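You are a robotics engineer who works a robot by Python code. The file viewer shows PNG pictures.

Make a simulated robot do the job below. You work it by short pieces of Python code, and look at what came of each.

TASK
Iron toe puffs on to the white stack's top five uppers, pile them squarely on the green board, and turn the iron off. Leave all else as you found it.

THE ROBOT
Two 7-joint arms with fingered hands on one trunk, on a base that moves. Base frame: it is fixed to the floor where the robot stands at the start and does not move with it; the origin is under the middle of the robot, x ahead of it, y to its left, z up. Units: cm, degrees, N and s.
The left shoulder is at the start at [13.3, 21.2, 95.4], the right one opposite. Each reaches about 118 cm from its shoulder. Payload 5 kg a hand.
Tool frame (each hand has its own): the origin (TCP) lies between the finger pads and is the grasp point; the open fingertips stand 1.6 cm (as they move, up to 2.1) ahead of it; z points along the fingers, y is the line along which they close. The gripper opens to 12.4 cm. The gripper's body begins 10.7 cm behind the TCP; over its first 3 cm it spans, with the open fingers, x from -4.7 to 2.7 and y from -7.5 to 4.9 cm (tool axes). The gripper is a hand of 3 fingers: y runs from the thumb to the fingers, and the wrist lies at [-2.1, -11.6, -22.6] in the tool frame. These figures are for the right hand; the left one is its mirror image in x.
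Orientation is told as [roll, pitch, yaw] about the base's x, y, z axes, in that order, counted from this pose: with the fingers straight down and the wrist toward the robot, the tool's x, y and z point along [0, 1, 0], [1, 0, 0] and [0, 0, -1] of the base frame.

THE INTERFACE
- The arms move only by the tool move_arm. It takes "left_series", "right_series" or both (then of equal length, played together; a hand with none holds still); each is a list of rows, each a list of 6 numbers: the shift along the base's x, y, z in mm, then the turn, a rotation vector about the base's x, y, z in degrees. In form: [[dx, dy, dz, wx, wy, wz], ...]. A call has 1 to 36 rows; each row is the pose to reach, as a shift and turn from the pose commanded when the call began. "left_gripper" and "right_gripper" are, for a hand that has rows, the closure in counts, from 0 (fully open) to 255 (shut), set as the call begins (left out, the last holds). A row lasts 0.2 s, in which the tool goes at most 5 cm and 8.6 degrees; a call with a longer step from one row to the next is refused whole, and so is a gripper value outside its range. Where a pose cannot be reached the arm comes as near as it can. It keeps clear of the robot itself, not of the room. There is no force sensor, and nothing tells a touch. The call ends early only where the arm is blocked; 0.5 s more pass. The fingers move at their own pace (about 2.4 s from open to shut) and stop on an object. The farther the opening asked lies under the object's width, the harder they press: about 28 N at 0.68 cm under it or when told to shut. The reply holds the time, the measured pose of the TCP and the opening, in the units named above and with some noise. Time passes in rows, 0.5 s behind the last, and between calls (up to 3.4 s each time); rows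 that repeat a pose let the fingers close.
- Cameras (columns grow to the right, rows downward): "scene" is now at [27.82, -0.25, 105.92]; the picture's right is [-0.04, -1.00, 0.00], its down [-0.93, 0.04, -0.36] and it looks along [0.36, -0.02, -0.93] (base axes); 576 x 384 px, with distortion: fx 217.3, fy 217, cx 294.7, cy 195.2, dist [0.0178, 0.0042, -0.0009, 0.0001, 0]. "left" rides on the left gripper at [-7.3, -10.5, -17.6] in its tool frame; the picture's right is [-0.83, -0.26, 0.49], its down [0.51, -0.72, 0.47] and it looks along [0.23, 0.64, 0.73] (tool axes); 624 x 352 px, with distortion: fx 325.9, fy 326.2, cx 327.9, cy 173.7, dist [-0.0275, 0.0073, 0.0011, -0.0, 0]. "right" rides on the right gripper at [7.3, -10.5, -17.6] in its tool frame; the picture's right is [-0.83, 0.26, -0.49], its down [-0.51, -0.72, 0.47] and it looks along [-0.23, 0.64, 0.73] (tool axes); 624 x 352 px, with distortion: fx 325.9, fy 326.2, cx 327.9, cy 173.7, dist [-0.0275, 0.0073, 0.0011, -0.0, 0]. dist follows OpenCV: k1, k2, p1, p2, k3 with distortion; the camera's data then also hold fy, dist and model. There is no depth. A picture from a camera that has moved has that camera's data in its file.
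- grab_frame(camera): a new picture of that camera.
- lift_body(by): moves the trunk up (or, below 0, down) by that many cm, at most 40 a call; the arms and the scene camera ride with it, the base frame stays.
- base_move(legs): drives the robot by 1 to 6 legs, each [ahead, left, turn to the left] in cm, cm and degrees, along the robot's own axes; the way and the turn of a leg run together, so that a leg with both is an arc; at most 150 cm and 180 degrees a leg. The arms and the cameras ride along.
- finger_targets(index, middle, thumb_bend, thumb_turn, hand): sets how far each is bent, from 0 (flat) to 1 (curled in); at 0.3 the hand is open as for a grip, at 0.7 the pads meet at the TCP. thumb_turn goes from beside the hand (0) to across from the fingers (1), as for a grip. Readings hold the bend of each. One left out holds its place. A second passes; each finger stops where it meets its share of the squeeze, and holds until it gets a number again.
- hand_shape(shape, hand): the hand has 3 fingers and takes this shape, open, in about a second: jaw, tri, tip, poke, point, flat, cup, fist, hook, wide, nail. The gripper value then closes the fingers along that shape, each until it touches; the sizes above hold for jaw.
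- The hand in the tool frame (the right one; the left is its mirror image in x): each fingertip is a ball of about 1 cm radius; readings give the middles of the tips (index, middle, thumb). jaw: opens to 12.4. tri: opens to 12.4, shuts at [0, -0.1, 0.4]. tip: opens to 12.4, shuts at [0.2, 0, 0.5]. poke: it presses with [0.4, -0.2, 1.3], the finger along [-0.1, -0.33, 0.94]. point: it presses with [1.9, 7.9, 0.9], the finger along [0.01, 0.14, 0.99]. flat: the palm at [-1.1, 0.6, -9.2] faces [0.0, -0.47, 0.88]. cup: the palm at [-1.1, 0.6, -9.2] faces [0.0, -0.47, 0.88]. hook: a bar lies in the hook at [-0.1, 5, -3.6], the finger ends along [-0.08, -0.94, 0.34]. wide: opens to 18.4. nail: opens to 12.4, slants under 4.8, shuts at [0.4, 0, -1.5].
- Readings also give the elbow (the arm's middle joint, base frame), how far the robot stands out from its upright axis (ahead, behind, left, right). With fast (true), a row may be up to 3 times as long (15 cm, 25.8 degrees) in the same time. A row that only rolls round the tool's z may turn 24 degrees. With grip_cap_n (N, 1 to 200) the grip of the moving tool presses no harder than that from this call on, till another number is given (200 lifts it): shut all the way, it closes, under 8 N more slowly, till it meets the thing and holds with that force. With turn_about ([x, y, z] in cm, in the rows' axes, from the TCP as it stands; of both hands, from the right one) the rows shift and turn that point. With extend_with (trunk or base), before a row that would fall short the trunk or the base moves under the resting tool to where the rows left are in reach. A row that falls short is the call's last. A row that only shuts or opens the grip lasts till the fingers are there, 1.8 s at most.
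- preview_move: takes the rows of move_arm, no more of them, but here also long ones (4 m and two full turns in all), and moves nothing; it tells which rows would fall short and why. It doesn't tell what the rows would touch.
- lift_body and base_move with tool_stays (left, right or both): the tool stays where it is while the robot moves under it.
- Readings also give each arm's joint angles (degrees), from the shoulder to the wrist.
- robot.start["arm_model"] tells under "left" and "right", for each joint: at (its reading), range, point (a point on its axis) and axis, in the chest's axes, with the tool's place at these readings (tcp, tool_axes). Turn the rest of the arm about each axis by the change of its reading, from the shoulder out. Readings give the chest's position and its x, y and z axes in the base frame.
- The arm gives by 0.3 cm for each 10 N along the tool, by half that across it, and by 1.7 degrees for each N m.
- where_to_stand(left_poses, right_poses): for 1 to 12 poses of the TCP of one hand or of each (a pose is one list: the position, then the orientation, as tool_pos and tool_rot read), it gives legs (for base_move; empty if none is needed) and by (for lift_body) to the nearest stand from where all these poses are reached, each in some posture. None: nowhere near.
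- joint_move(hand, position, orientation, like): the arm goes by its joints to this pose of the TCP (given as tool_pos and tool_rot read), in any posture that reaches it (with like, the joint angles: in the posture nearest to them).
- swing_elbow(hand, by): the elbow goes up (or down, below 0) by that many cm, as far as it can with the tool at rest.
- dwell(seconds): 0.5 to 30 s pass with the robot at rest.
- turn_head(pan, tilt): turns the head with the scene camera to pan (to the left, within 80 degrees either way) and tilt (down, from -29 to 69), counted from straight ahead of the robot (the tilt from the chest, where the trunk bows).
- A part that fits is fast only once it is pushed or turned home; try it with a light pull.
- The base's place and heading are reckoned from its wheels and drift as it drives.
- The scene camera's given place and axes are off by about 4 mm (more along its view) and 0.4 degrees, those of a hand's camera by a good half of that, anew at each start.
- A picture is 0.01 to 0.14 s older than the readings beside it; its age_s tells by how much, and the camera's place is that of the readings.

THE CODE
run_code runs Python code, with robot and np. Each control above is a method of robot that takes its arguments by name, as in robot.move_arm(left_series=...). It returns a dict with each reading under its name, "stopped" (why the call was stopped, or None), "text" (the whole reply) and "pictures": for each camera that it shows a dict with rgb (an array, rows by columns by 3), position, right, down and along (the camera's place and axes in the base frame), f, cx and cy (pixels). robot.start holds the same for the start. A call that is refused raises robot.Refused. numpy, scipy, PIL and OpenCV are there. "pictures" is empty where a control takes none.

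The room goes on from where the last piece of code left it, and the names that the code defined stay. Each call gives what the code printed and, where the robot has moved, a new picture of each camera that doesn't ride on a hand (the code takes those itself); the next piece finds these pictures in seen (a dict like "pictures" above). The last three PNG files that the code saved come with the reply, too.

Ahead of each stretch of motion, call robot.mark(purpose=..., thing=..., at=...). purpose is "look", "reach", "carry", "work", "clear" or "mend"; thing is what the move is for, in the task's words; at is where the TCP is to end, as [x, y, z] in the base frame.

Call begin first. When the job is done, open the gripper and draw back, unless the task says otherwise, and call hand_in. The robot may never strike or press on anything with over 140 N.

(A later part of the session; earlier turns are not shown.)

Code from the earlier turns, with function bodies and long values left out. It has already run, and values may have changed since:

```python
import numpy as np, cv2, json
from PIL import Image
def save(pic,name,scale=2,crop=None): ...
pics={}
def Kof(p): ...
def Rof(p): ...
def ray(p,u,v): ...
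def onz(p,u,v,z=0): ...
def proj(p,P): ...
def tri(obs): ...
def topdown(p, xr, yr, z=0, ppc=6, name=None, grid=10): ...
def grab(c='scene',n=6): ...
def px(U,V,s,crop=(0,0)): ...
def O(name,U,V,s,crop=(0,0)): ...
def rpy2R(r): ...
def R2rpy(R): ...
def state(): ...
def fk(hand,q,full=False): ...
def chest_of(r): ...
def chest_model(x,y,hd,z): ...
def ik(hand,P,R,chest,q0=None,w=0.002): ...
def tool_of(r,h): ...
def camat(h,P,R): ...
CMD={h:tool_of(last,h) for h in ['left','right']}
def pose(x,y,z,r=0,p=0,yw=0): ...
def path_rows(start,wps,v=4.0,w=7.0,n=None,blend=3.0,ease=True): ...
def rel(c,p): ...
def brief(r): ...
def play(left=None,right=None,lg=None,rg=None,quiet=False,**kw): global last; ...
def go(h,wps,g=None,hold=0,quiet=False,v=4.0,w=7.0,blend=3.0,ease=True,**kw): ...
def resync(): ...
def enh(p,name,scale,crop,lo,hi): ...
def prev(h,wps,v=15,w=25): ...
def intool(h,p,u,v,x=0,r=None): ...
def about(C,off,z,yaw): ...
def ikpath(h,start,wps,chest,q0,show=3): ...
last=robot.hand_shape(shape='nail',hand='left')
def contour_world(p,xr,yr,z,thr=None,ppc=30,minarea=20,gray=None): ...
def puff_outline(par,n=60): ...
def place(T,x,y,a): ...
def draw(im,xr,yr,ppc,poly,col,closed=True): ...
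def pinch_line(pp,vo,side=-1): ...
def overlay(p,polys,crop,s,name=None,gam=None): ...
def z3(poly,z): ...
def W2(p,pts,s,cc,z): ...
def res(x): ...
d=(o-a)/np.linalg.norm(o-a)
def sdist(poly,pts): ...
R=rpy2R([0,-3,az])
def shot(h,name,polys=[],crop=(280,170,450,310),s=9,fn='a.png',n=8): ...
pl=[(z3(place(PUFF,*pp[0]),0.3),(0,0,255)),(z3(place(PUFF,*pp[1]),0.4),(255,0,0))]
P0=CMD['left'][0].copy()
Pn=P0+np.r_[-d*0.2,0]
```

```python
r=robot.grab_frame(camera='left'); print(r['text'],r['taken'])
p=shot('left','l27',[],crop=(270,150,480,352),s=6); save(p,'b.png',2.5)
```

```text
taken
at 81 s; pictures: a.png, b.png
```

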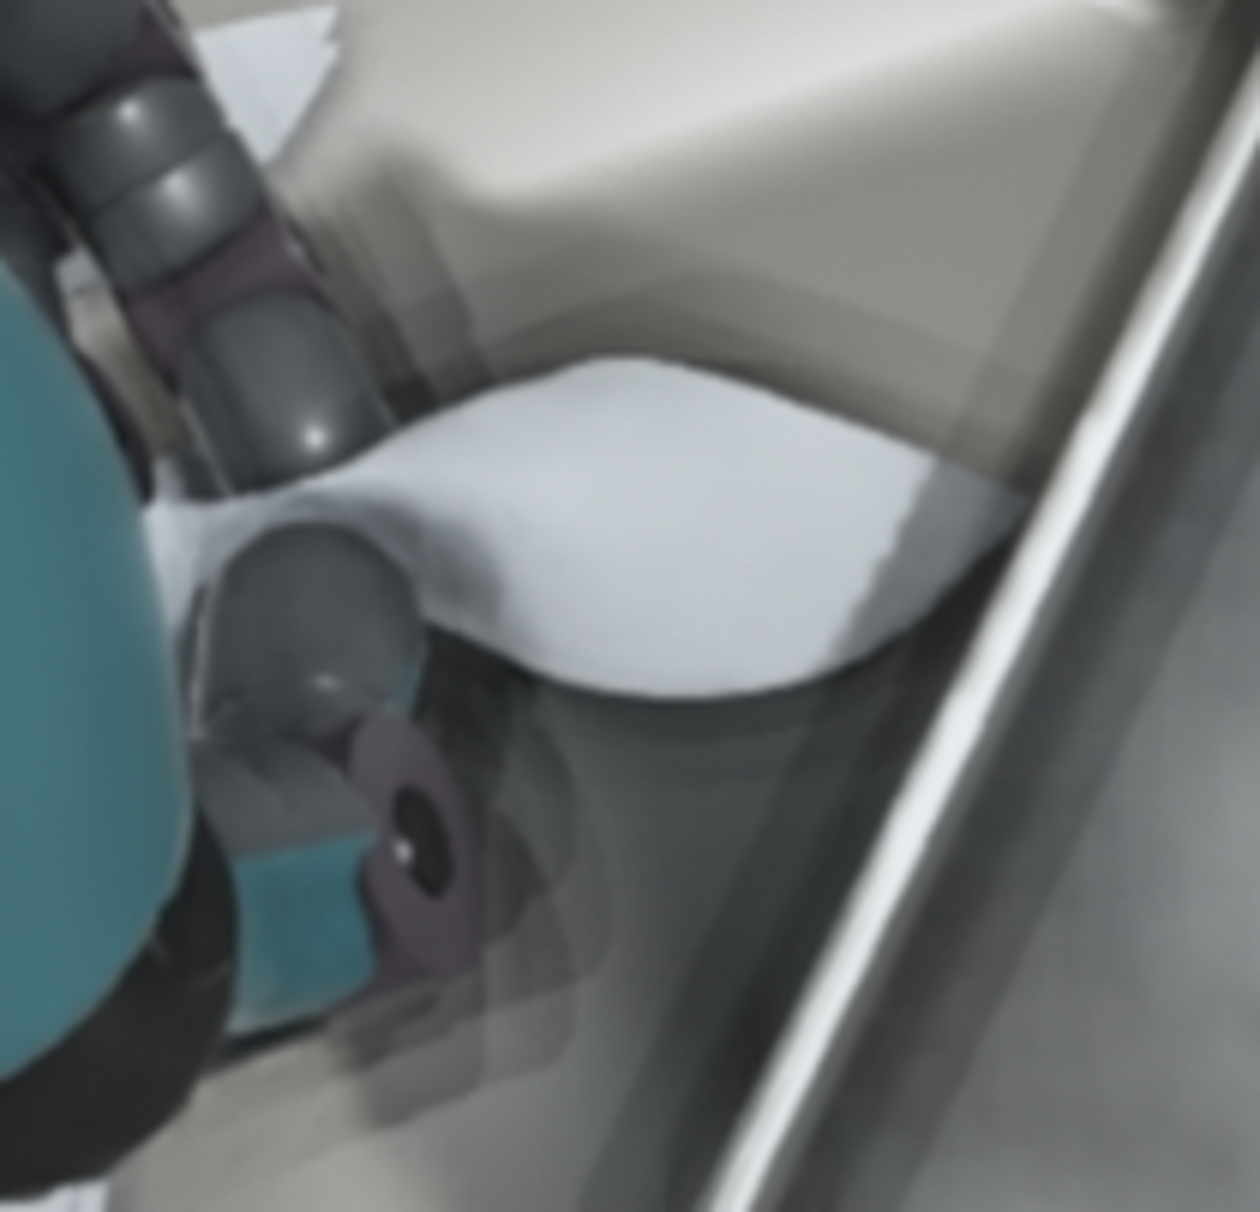

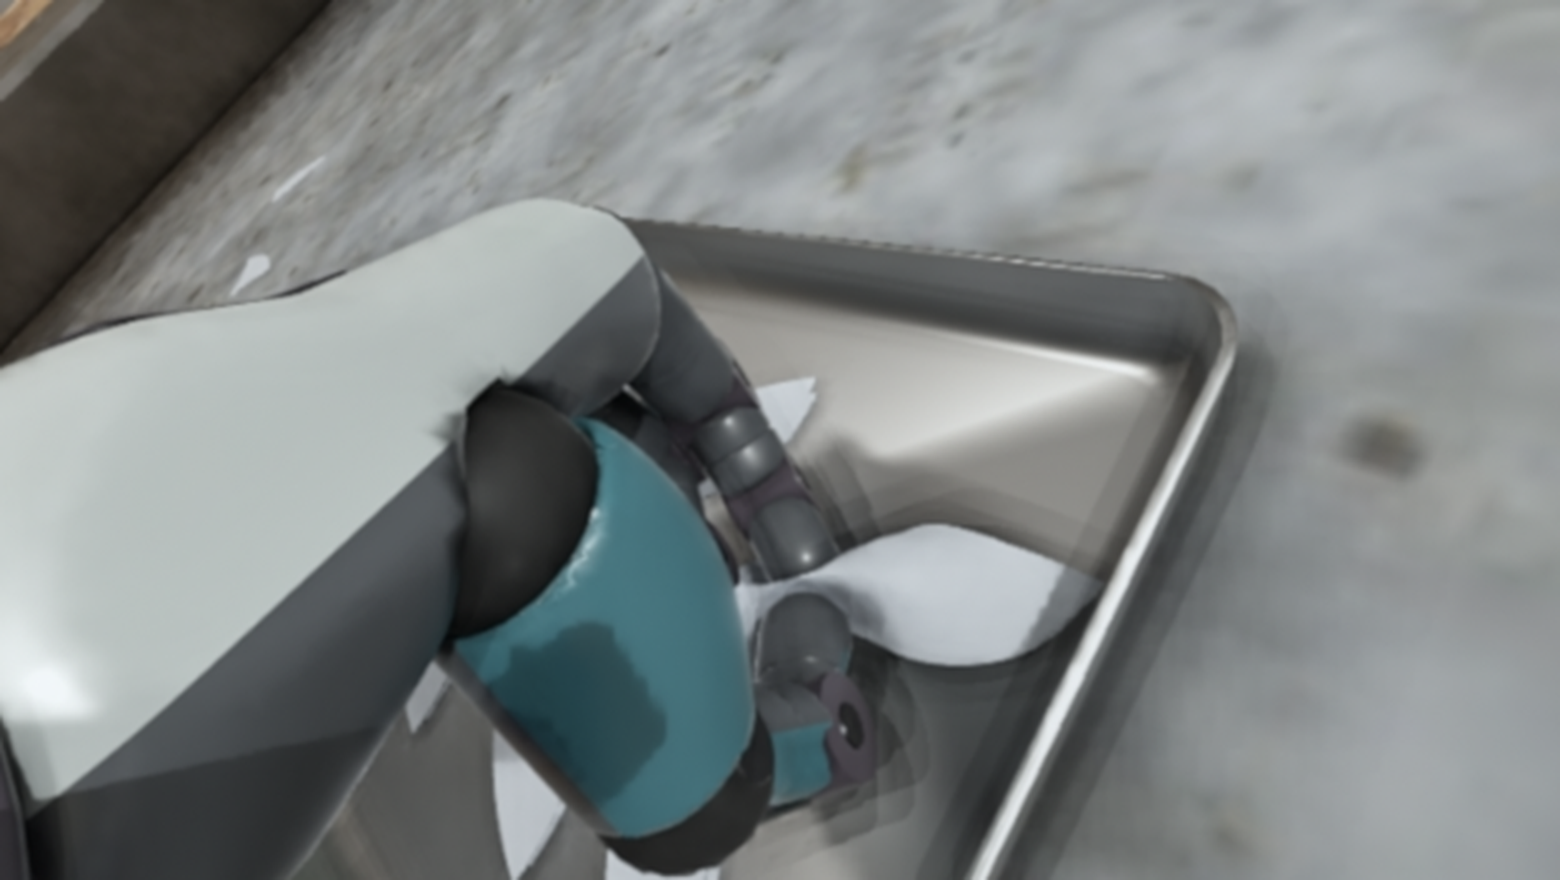

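```python
robot.mark(purpose="carry",thing="toe puff",at=[-35,43,4])
go('left',[(CMD['left'][0]+[0,0,4.4],R)],v=0.8); print(last['left_fingertips'],last['left_gripper_width'])
p=shot('left','l28',[],crop=(270,150,480,352),s=6,n=3); save(p,'b.png',2.5)
pics['s28']=grab('scene'); save(pics['s28'],'c.png',12,(150,290,250,384))
```

```text
left [-34.86, 42.84, 3.9] [-0.2, -3.0, -119.4] w 0.0 q [82.4, 46.0, -117.4, 72.9, -96.7, 58.5, 22.5] cmd-err [ 0.1  -0.12 -0.12]
right [52.03, -3.97, 21.8] [0.0, -0.3, -65.0] w 9.6 q [-10.1, 14.7, 17.0, 115.6, -3.0, -92.6, 135.7] cmd-err [ 0.03  0.03 -0.2 ]
t 83.1 base [-0.15, 0.15, 74.6] chest [3.06, 11.47, 96.68] stopped None
[[-0.63, 0.56, -1.52], [1.22, -0.45, -6.99], [-0.22, -1.37, -1.55]] 0.0
at 83 s; pictures: scene, a.png, b.png, c.png
```

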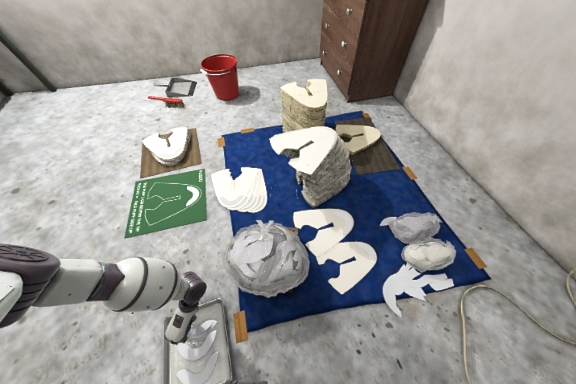

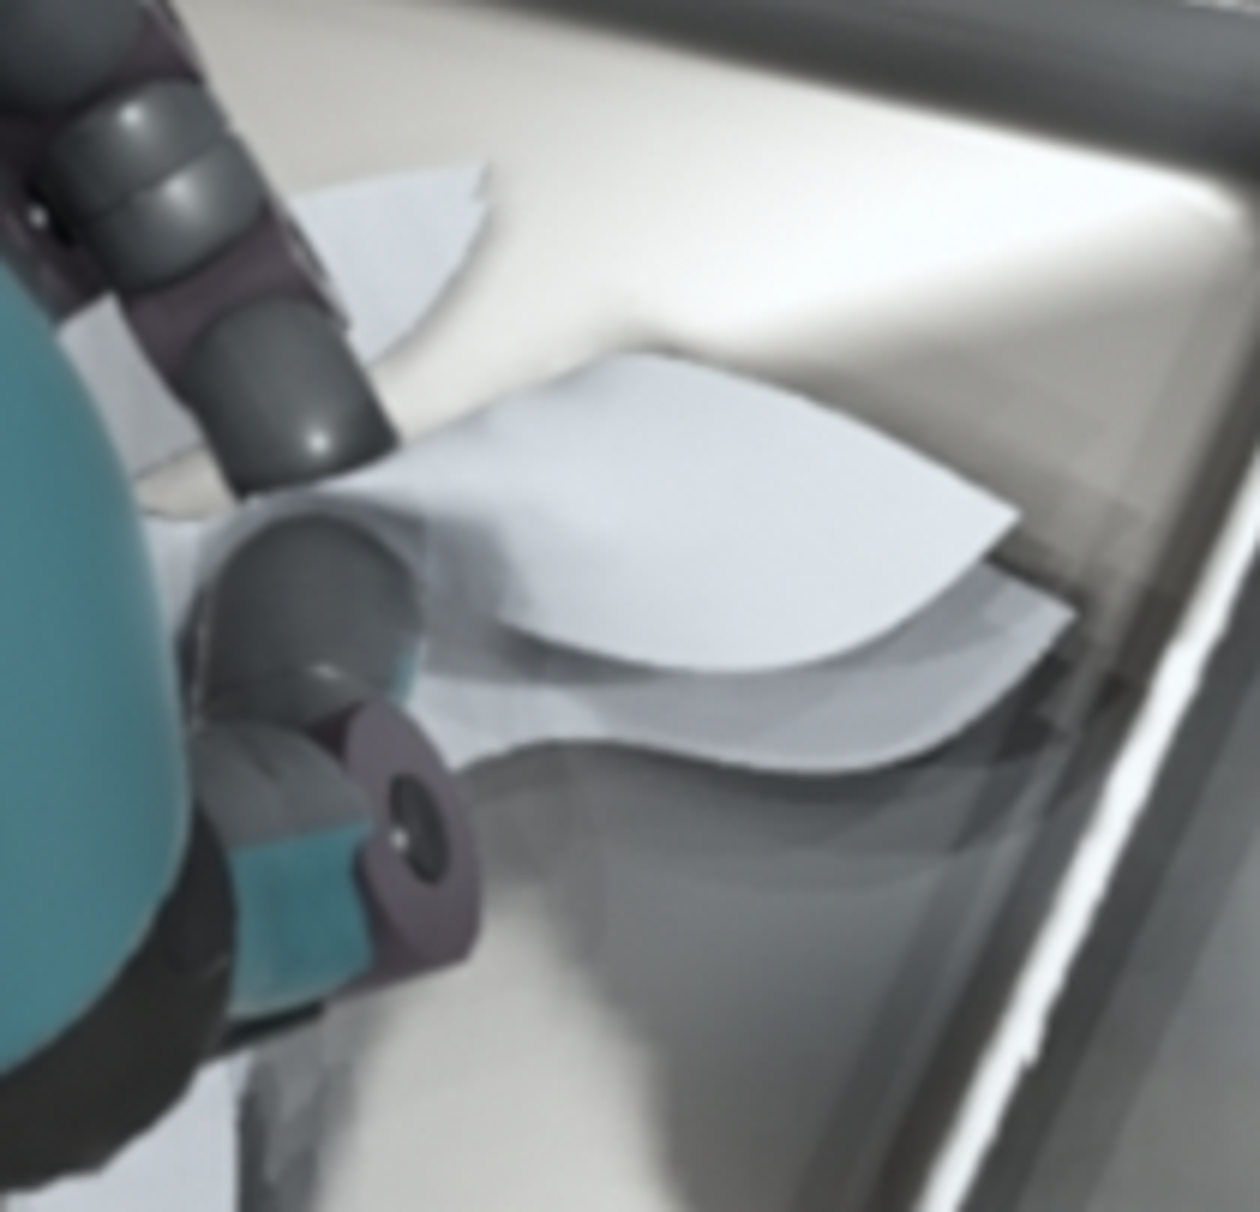

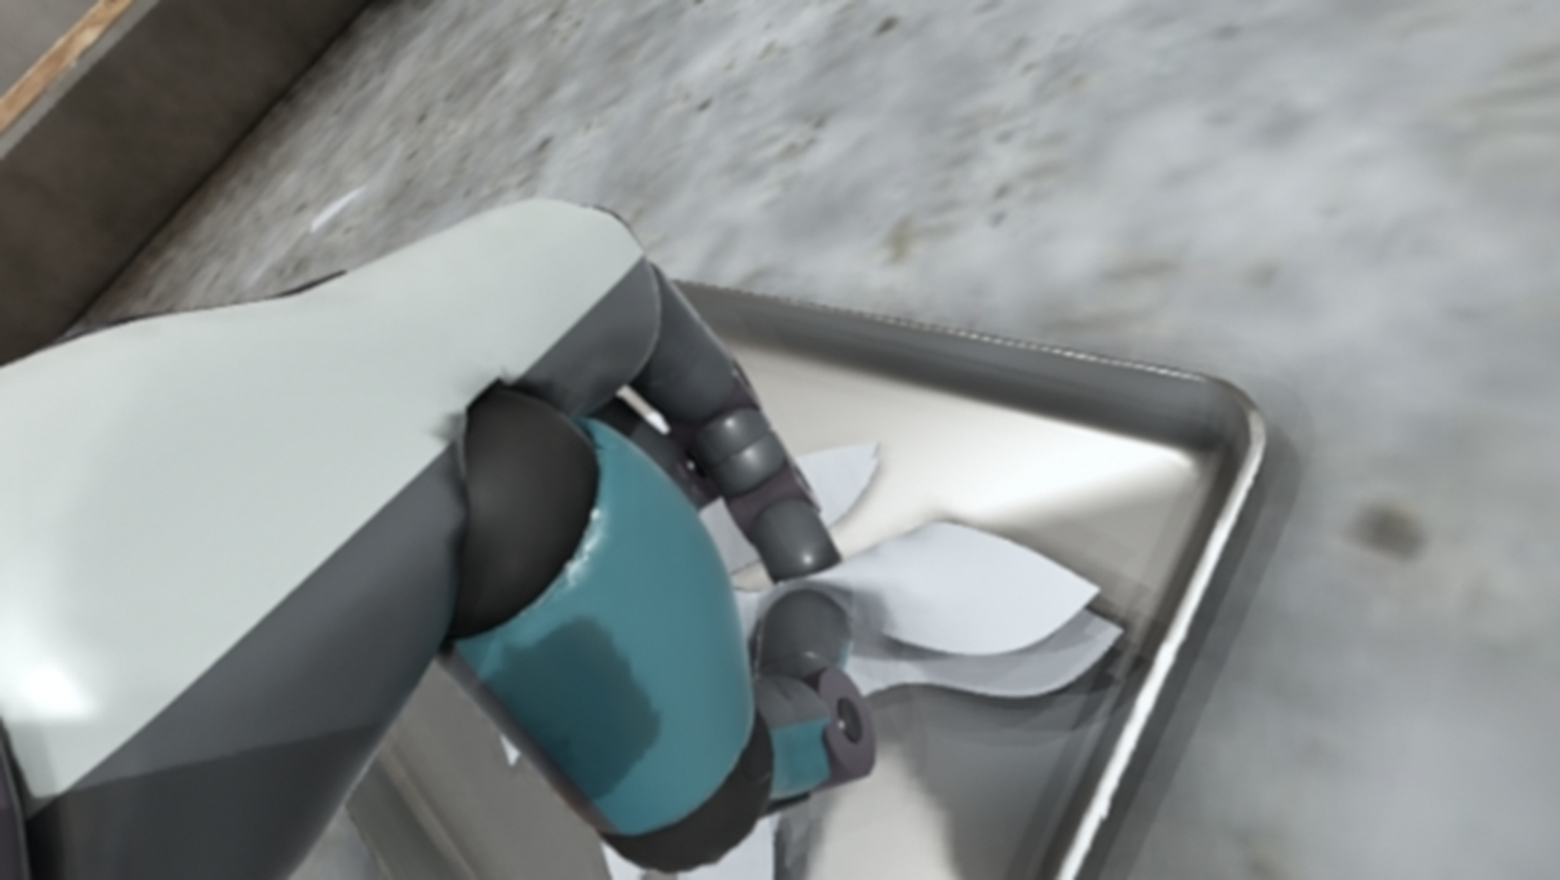

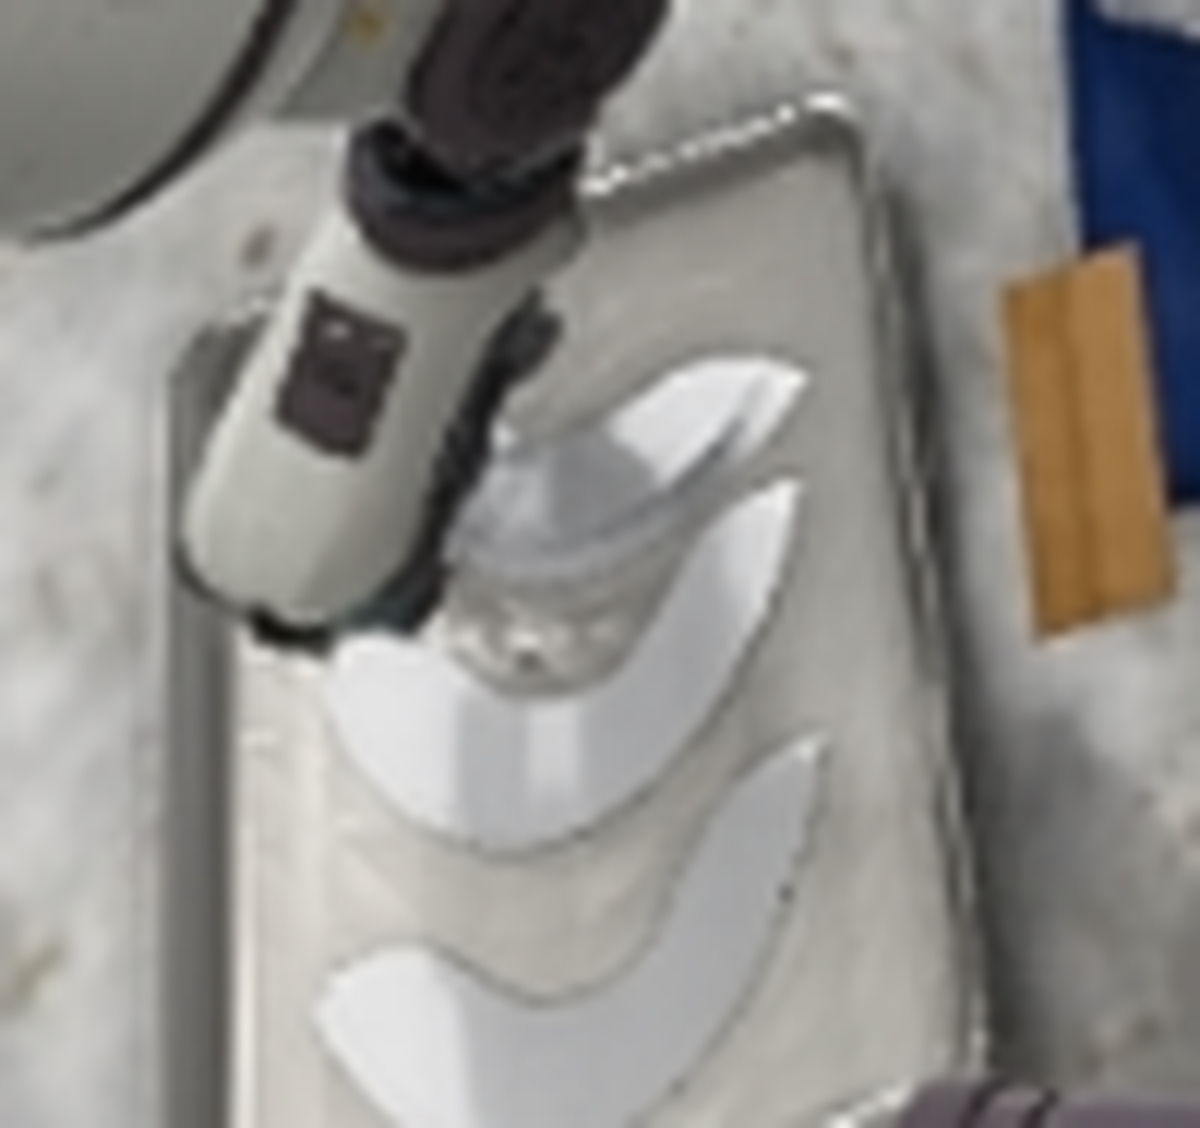

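```python
robot.mark(purpose="carry",thing="toe puff",at=[-40,55,20])
wps=[pose(-35.5,44,12,0,-3,-112),pose(-40,55,20,0,0,-80)]
print(prev('left',wps,w=8))
go('left',wps,v=3); print(last['left_fingertips'],last['left_gripper_width'])
pics['l29']=p=grab('left',3); save(p,'b.png',2.5)
pics['s29']=grab('scene'); save(pics['s29'],'c.png',8,(110,250,260,384))
```

```text
5 rows: every row is in reach
left [-39.91, 55.04, 19.87] [-0.2, 0.2, -79.7] w 0.0 q [92.4, 64.8, -107.6, 79.6, -72.3, 63.7, 29.1] cmd-err [ 0.09  0.04 -0.13]
right [52.03, -3.97, 21.79] [0.0, -0.3, -65.0] w 9.6 q [-10.0, 14.7, 16.9, 115.5, -3.1, -92.5, 135.7] cmd-err [ 0.03  0.03 -0.21]
t 85.4 base [-0.15, 0.15, 74.6] chest [3.05, 11.45, 96.73] stopped None
[[-0.63, 0.56, -1.52], [1.22, -0.45, -6.99], [-0.22, -1.37, -1.55]] 0.0
at 85 s; pictures: scene, b.png, c.png
```

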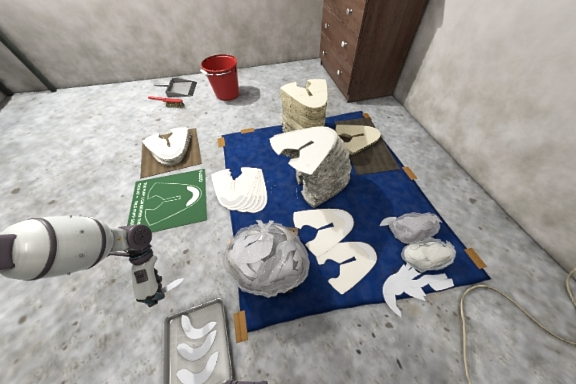

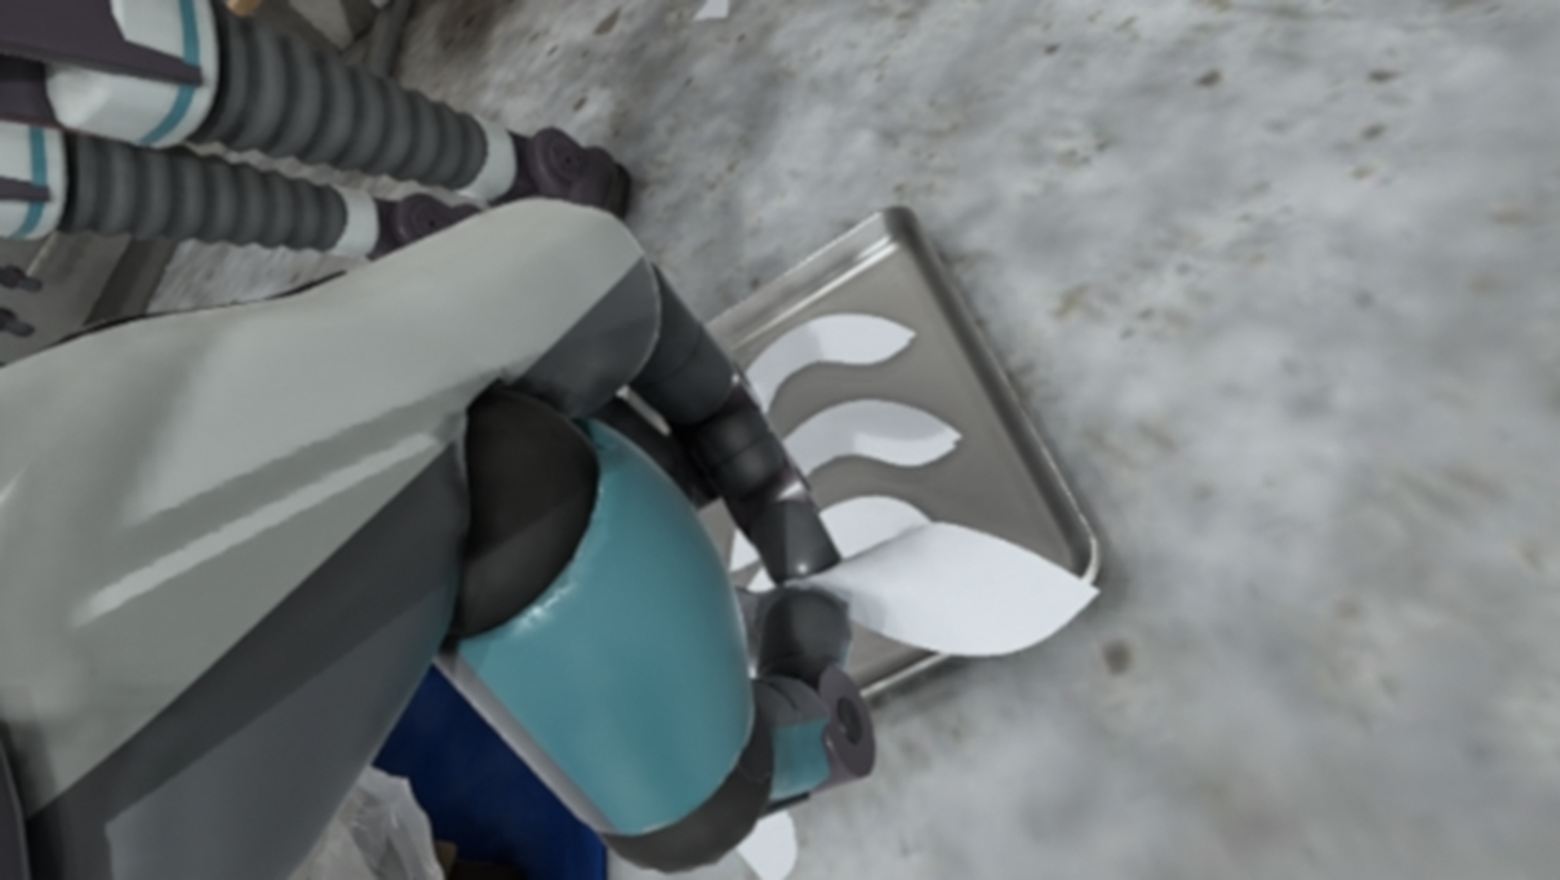

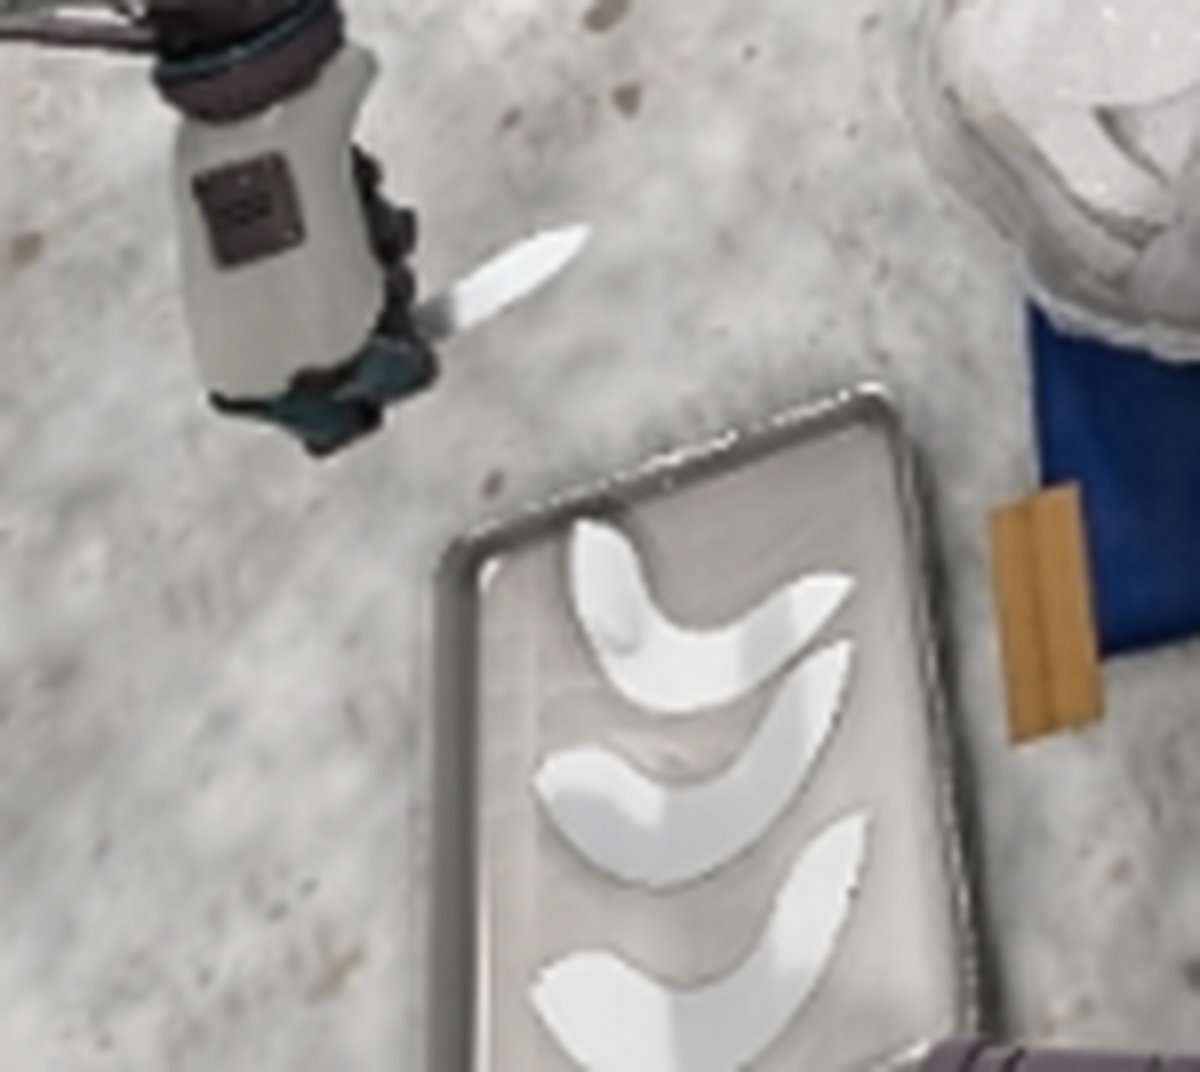

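```python
def drive_to(x,y,hd,**kw):
    global last
    bx,by,bh=last['robot x, y, heading']; th=(hd-bh+180)%360-180; a=np.radians(bh+th/2)
    dx,dy=x-bx,y-by; k=1/np.sinc(np.radians(th)/2/np.pi)
    leg=[float(k*(dx*np.cos(a)+dy*np.sin(a))),float(k*(-dx*np.sin(a)+dy*np.cos(a))),float(th)]
    last=robot.base_move(legs=[leg],**kw); resync(); print(np.round(leg,1)); brief(last)
robot.mark(purpose="carry",thing="toe puff",at=[-44,71,20])
drive_to(9,26,87)
pics['s30']=grab('scene'); save(pics['s30'],'c.png',3)
```

```text
[27.  -4.9 12.4]
left [-41.21, 68.76, 20.0] [-0.2, 0.1, -69.1] w 0.0 q [92.4, 64.8, -107.6, 79.7, -72.4, 63.7, 29.1] cmd-err [0. 0. 0.]
right [60.09, 28.0, 21.74] [0.0, -0.1, -54.1] w 9.6 q [-10.0, 14.7, 16.9, 115.5, -3.1, -92.6, 135.7] cmd-err [0. 0. 0.]
t 93.2 base [8.25, 22.45, 85.6] chest [9.28, 33.98, 96.73] stopped stopped in leg 1: the robot was blocked; the commanded pose is now the measured one
at 94 s; pictures: scene, c.png
```

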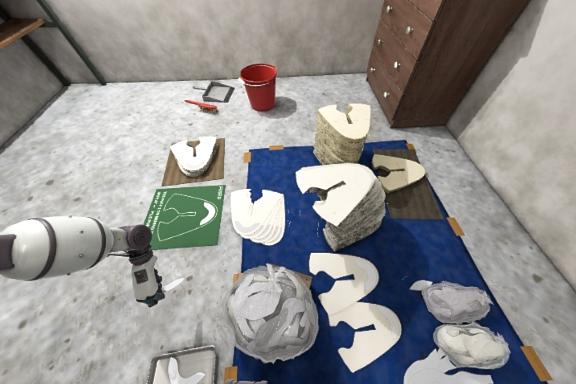

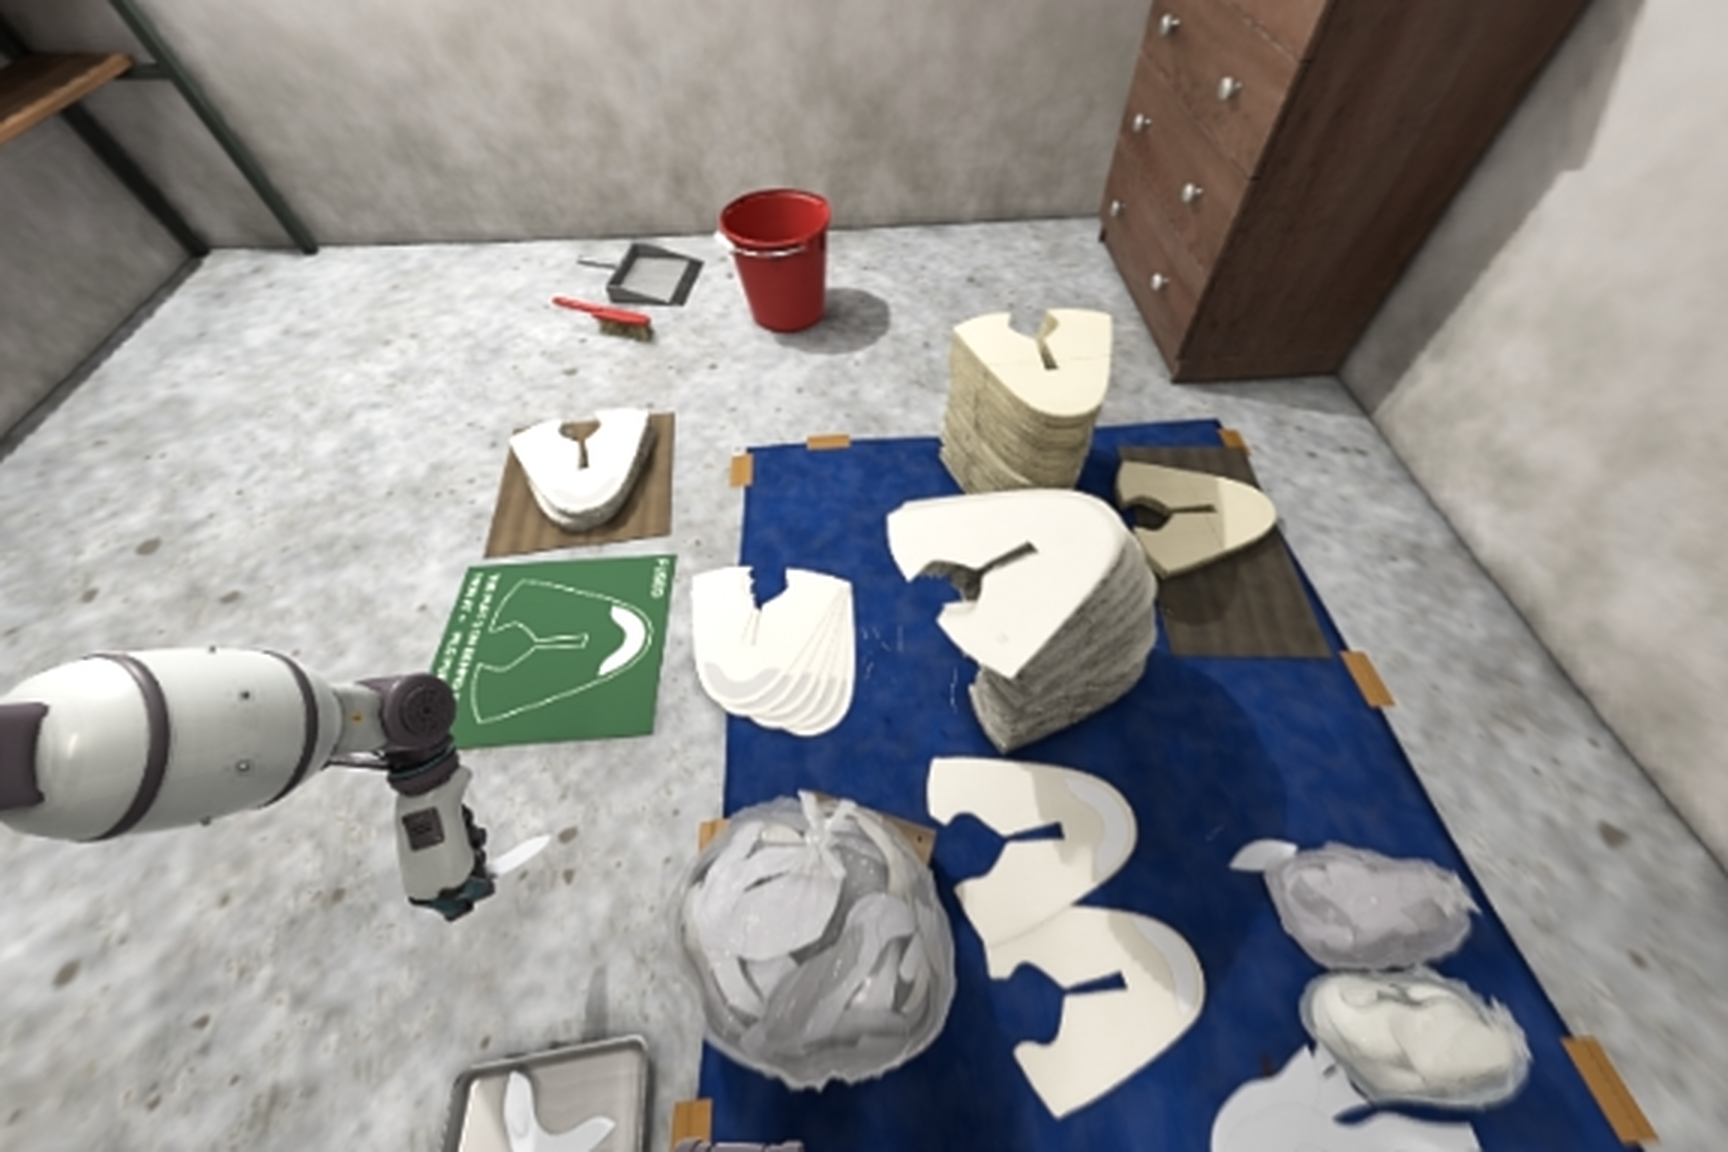

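```python
last=robot.lift_body(by=-13,tool_stays='both'); resync(); brief(last); print(last['chest axes'],last['trunk travel left (down, up)'],last['stands out'])
pics['s31']=p=grab('scene'); 
a=topdown(pics['s9'],(-80,100),(30,140),0,6,None); b=topdown(p,(-80,100),(30,140),0,6,None)
Image.fromarray(np.hstack([a,b])).save('a.png')
topdown(p,(0,55),(80,130),35,20,'b.png',grid=5)
ch=chest_of(last)
for h,ps in [('left',[38,110,36,0,0,0]),('left',[38,113,36,0,0,31]),('left',[-50,100,2,0,0,90]),('left',[-55,103,2,0,0,120]),('left',[-40,113,2,0,0,120]),('left',[-33,42,0,0,0,-115]),('right',[38,113,47,0,0,31]),('right',[58,-6.7,13,0,0,90])]:
    s=ik(h,ps[:3],rpy2R(ps[3:]),ch,last[h+'_joint angles']); print(h,ps,np.round(s[0]),round(s[1],1),round(s[2],1))
print(robot.where_to_stand(right_poses=[[58,-6.7,13,0,0,90],[38,113,47,0,0,31]])['text'])
```

```text
left [-41.22, 68.77, 20.03] [-0.1, 0.1, -69.1] w 0.0 q [103.4, 79.8, -104.7, 100.2, -78.0, 70.7, 37.2] cmd-err [0. 0. 0.]
right [60.07, 27.82, 21.86] [0.1, -0.1, -54.1] w 9.6 q [-17.6, 14.4, 25.1, 133.0, 3.0, -98.7, 133.8] cmd-err [0. 0. 0.]
t 96.6 base [8.23, 22.49, 85.6] chest [9.41, 37.72, 83.93] stopped None
[[0.0529, 0.6711, -0.7395], [-0.9969, 0.0785, -0.0001], [0.058, 0.7372, 0.6731]] [-2.0, 54.3] [59.8, 31.1, 75.3, 58.9]
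left [38, 110, 36, 0, 0, 0] [122.   5. -95.  57. -74.  47. 136.] 0.0 0.0
left [38, 113, 36, 0, 0, 31] [ 146.   -7. -144.   64.  -39.   11.  167.] 0.0 0.0
left [-50, 100, 2, 0, 0, 90] [ 86.  57. -92.  54. -11.   0. 105.] 0.0 0.0
left [-55, 103, 2, 0, 0, 120] [  96.   52. -110.   49. -161.   15.  -69.] 0.0 0.0
left [-40, 113, 2, 0, 0, 120] [ 112.   34. -144.   45. -146.   18.  -52.] 0.0 0.0
left [-33, 42, 0, 0, 0, -115] [  79.   61. -119.  104. -127.   58.   46.] 0.0 0.0
right [38, 113, 47, 0, 0, 31] [  85.    9.  -17.   92.  -17. -110.   58.] 0.0 0.0
right [58, -6.7, 13, 0, 0, 90] [-35.  13.  26.  72. -24.  52.  37.] 0.0 0.0
legs: [[0.0, -7.5, 0.0]]
by: 0.0
at 97 s; pictures: scene, a.png, b.png
```

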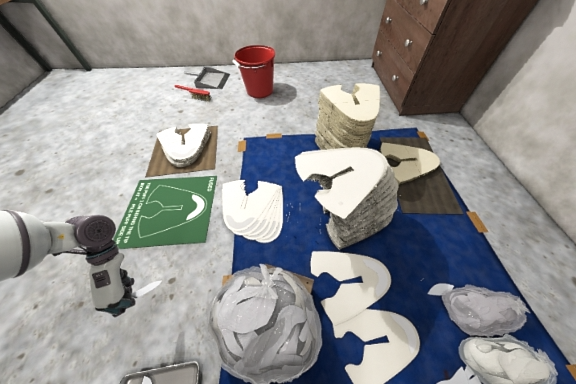

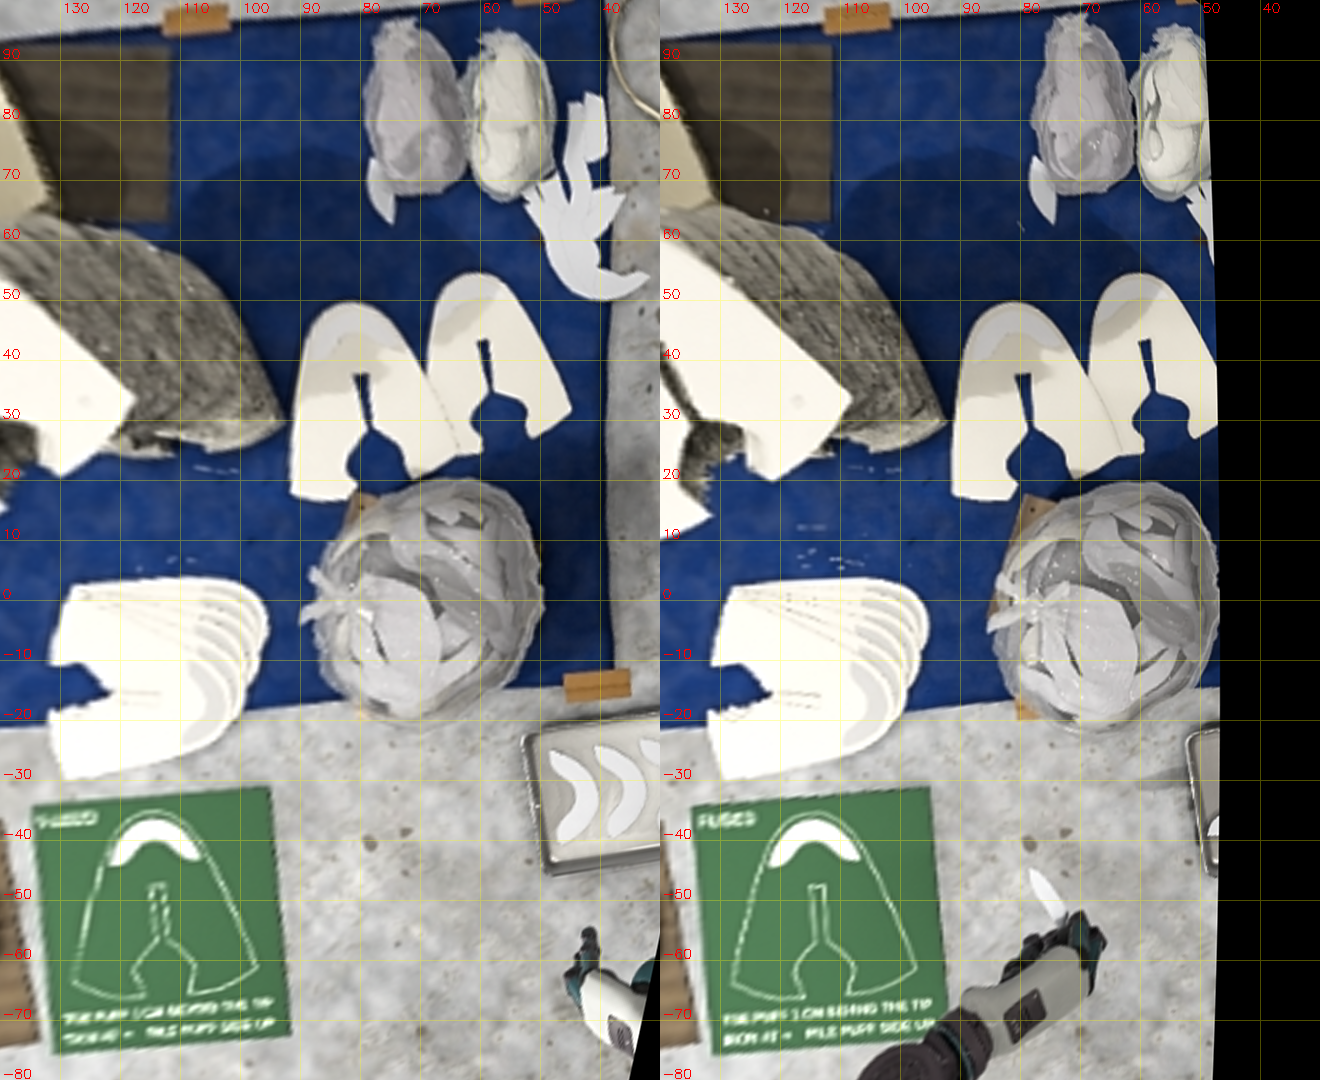

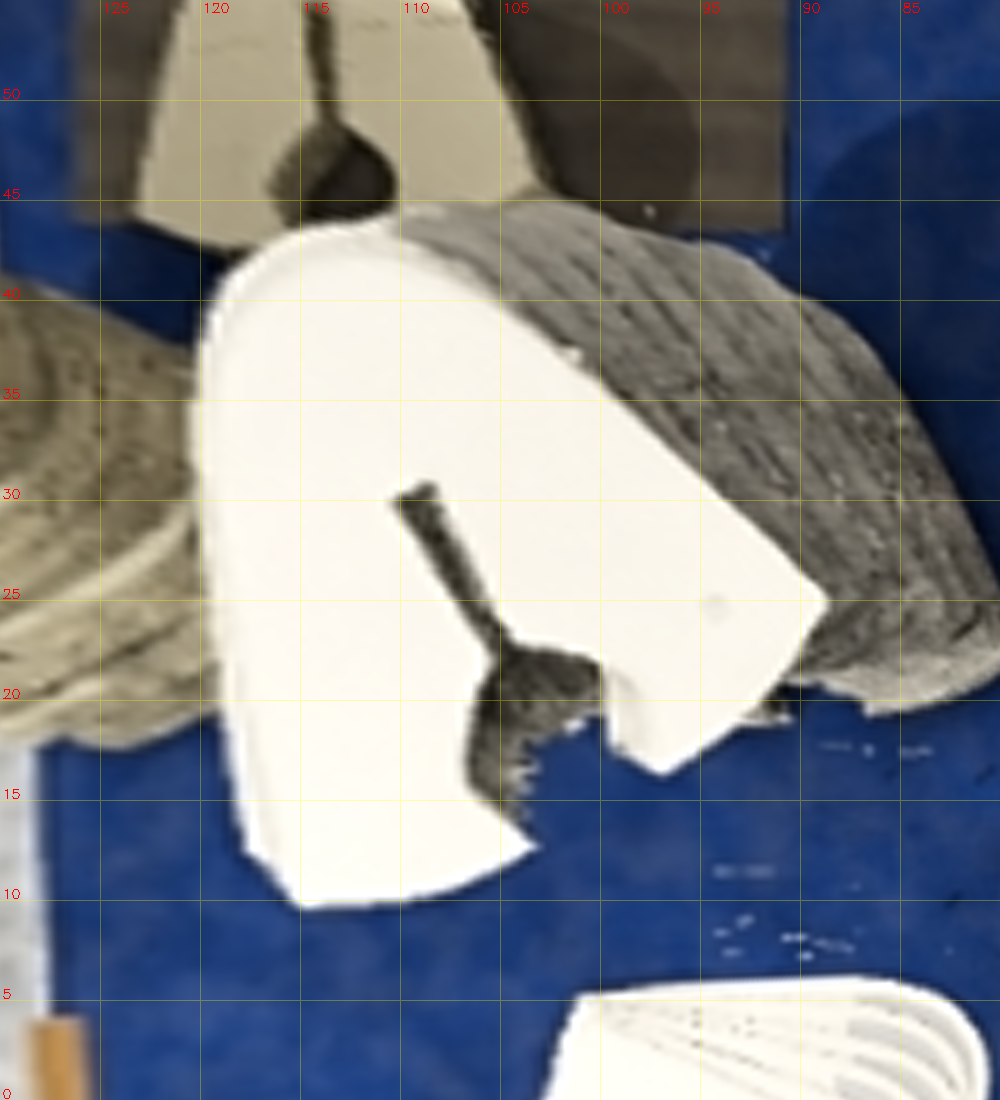

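```python
for wps in ([pose(-35,85,36,0,0,-30),pose(0,100,48,0,0,15),pose(18,103,48,0,0,40),pose(36,110,37,0,0,25)],
            [pose(-35,85,36,0,0,-30),pose(0,100,48,0,0,0),pose(25,112,48,0,0,0),pose(38,110,36,0,0,0)],
            [pose(-35,85,36,0,0,-10),pose(-10,95,48,0,0,45),pose(18,103,48,0,0,60),pose(36,110,37,0,0,45)]):
    print(prev('left',wps,v=5,w=8))
pics['l31']=grab('left',3)
a=tri([O('l29',1099,592,2.5),O('s29',400,300,8,(110,250))])
save(pics['l31'],'a.png',2.5); save(pics['s31'],'b.png',12,(85,260,185,330))
```

```text
21 rows: every row is in reach
22 rows: every row is in reach
25 rows: left hand would fall short: row 20, 21, 22, 23, 24 (row 20: joint 5, 7 at its end (1 is at the shoulder); short by 4.9 cm and 3.0 degrees; another posture of the arm reaches the last pose; with extend_with the robot looks for a place from which the rows are in reach)
at 97 s; pictures: scene, a.png, b.png
```

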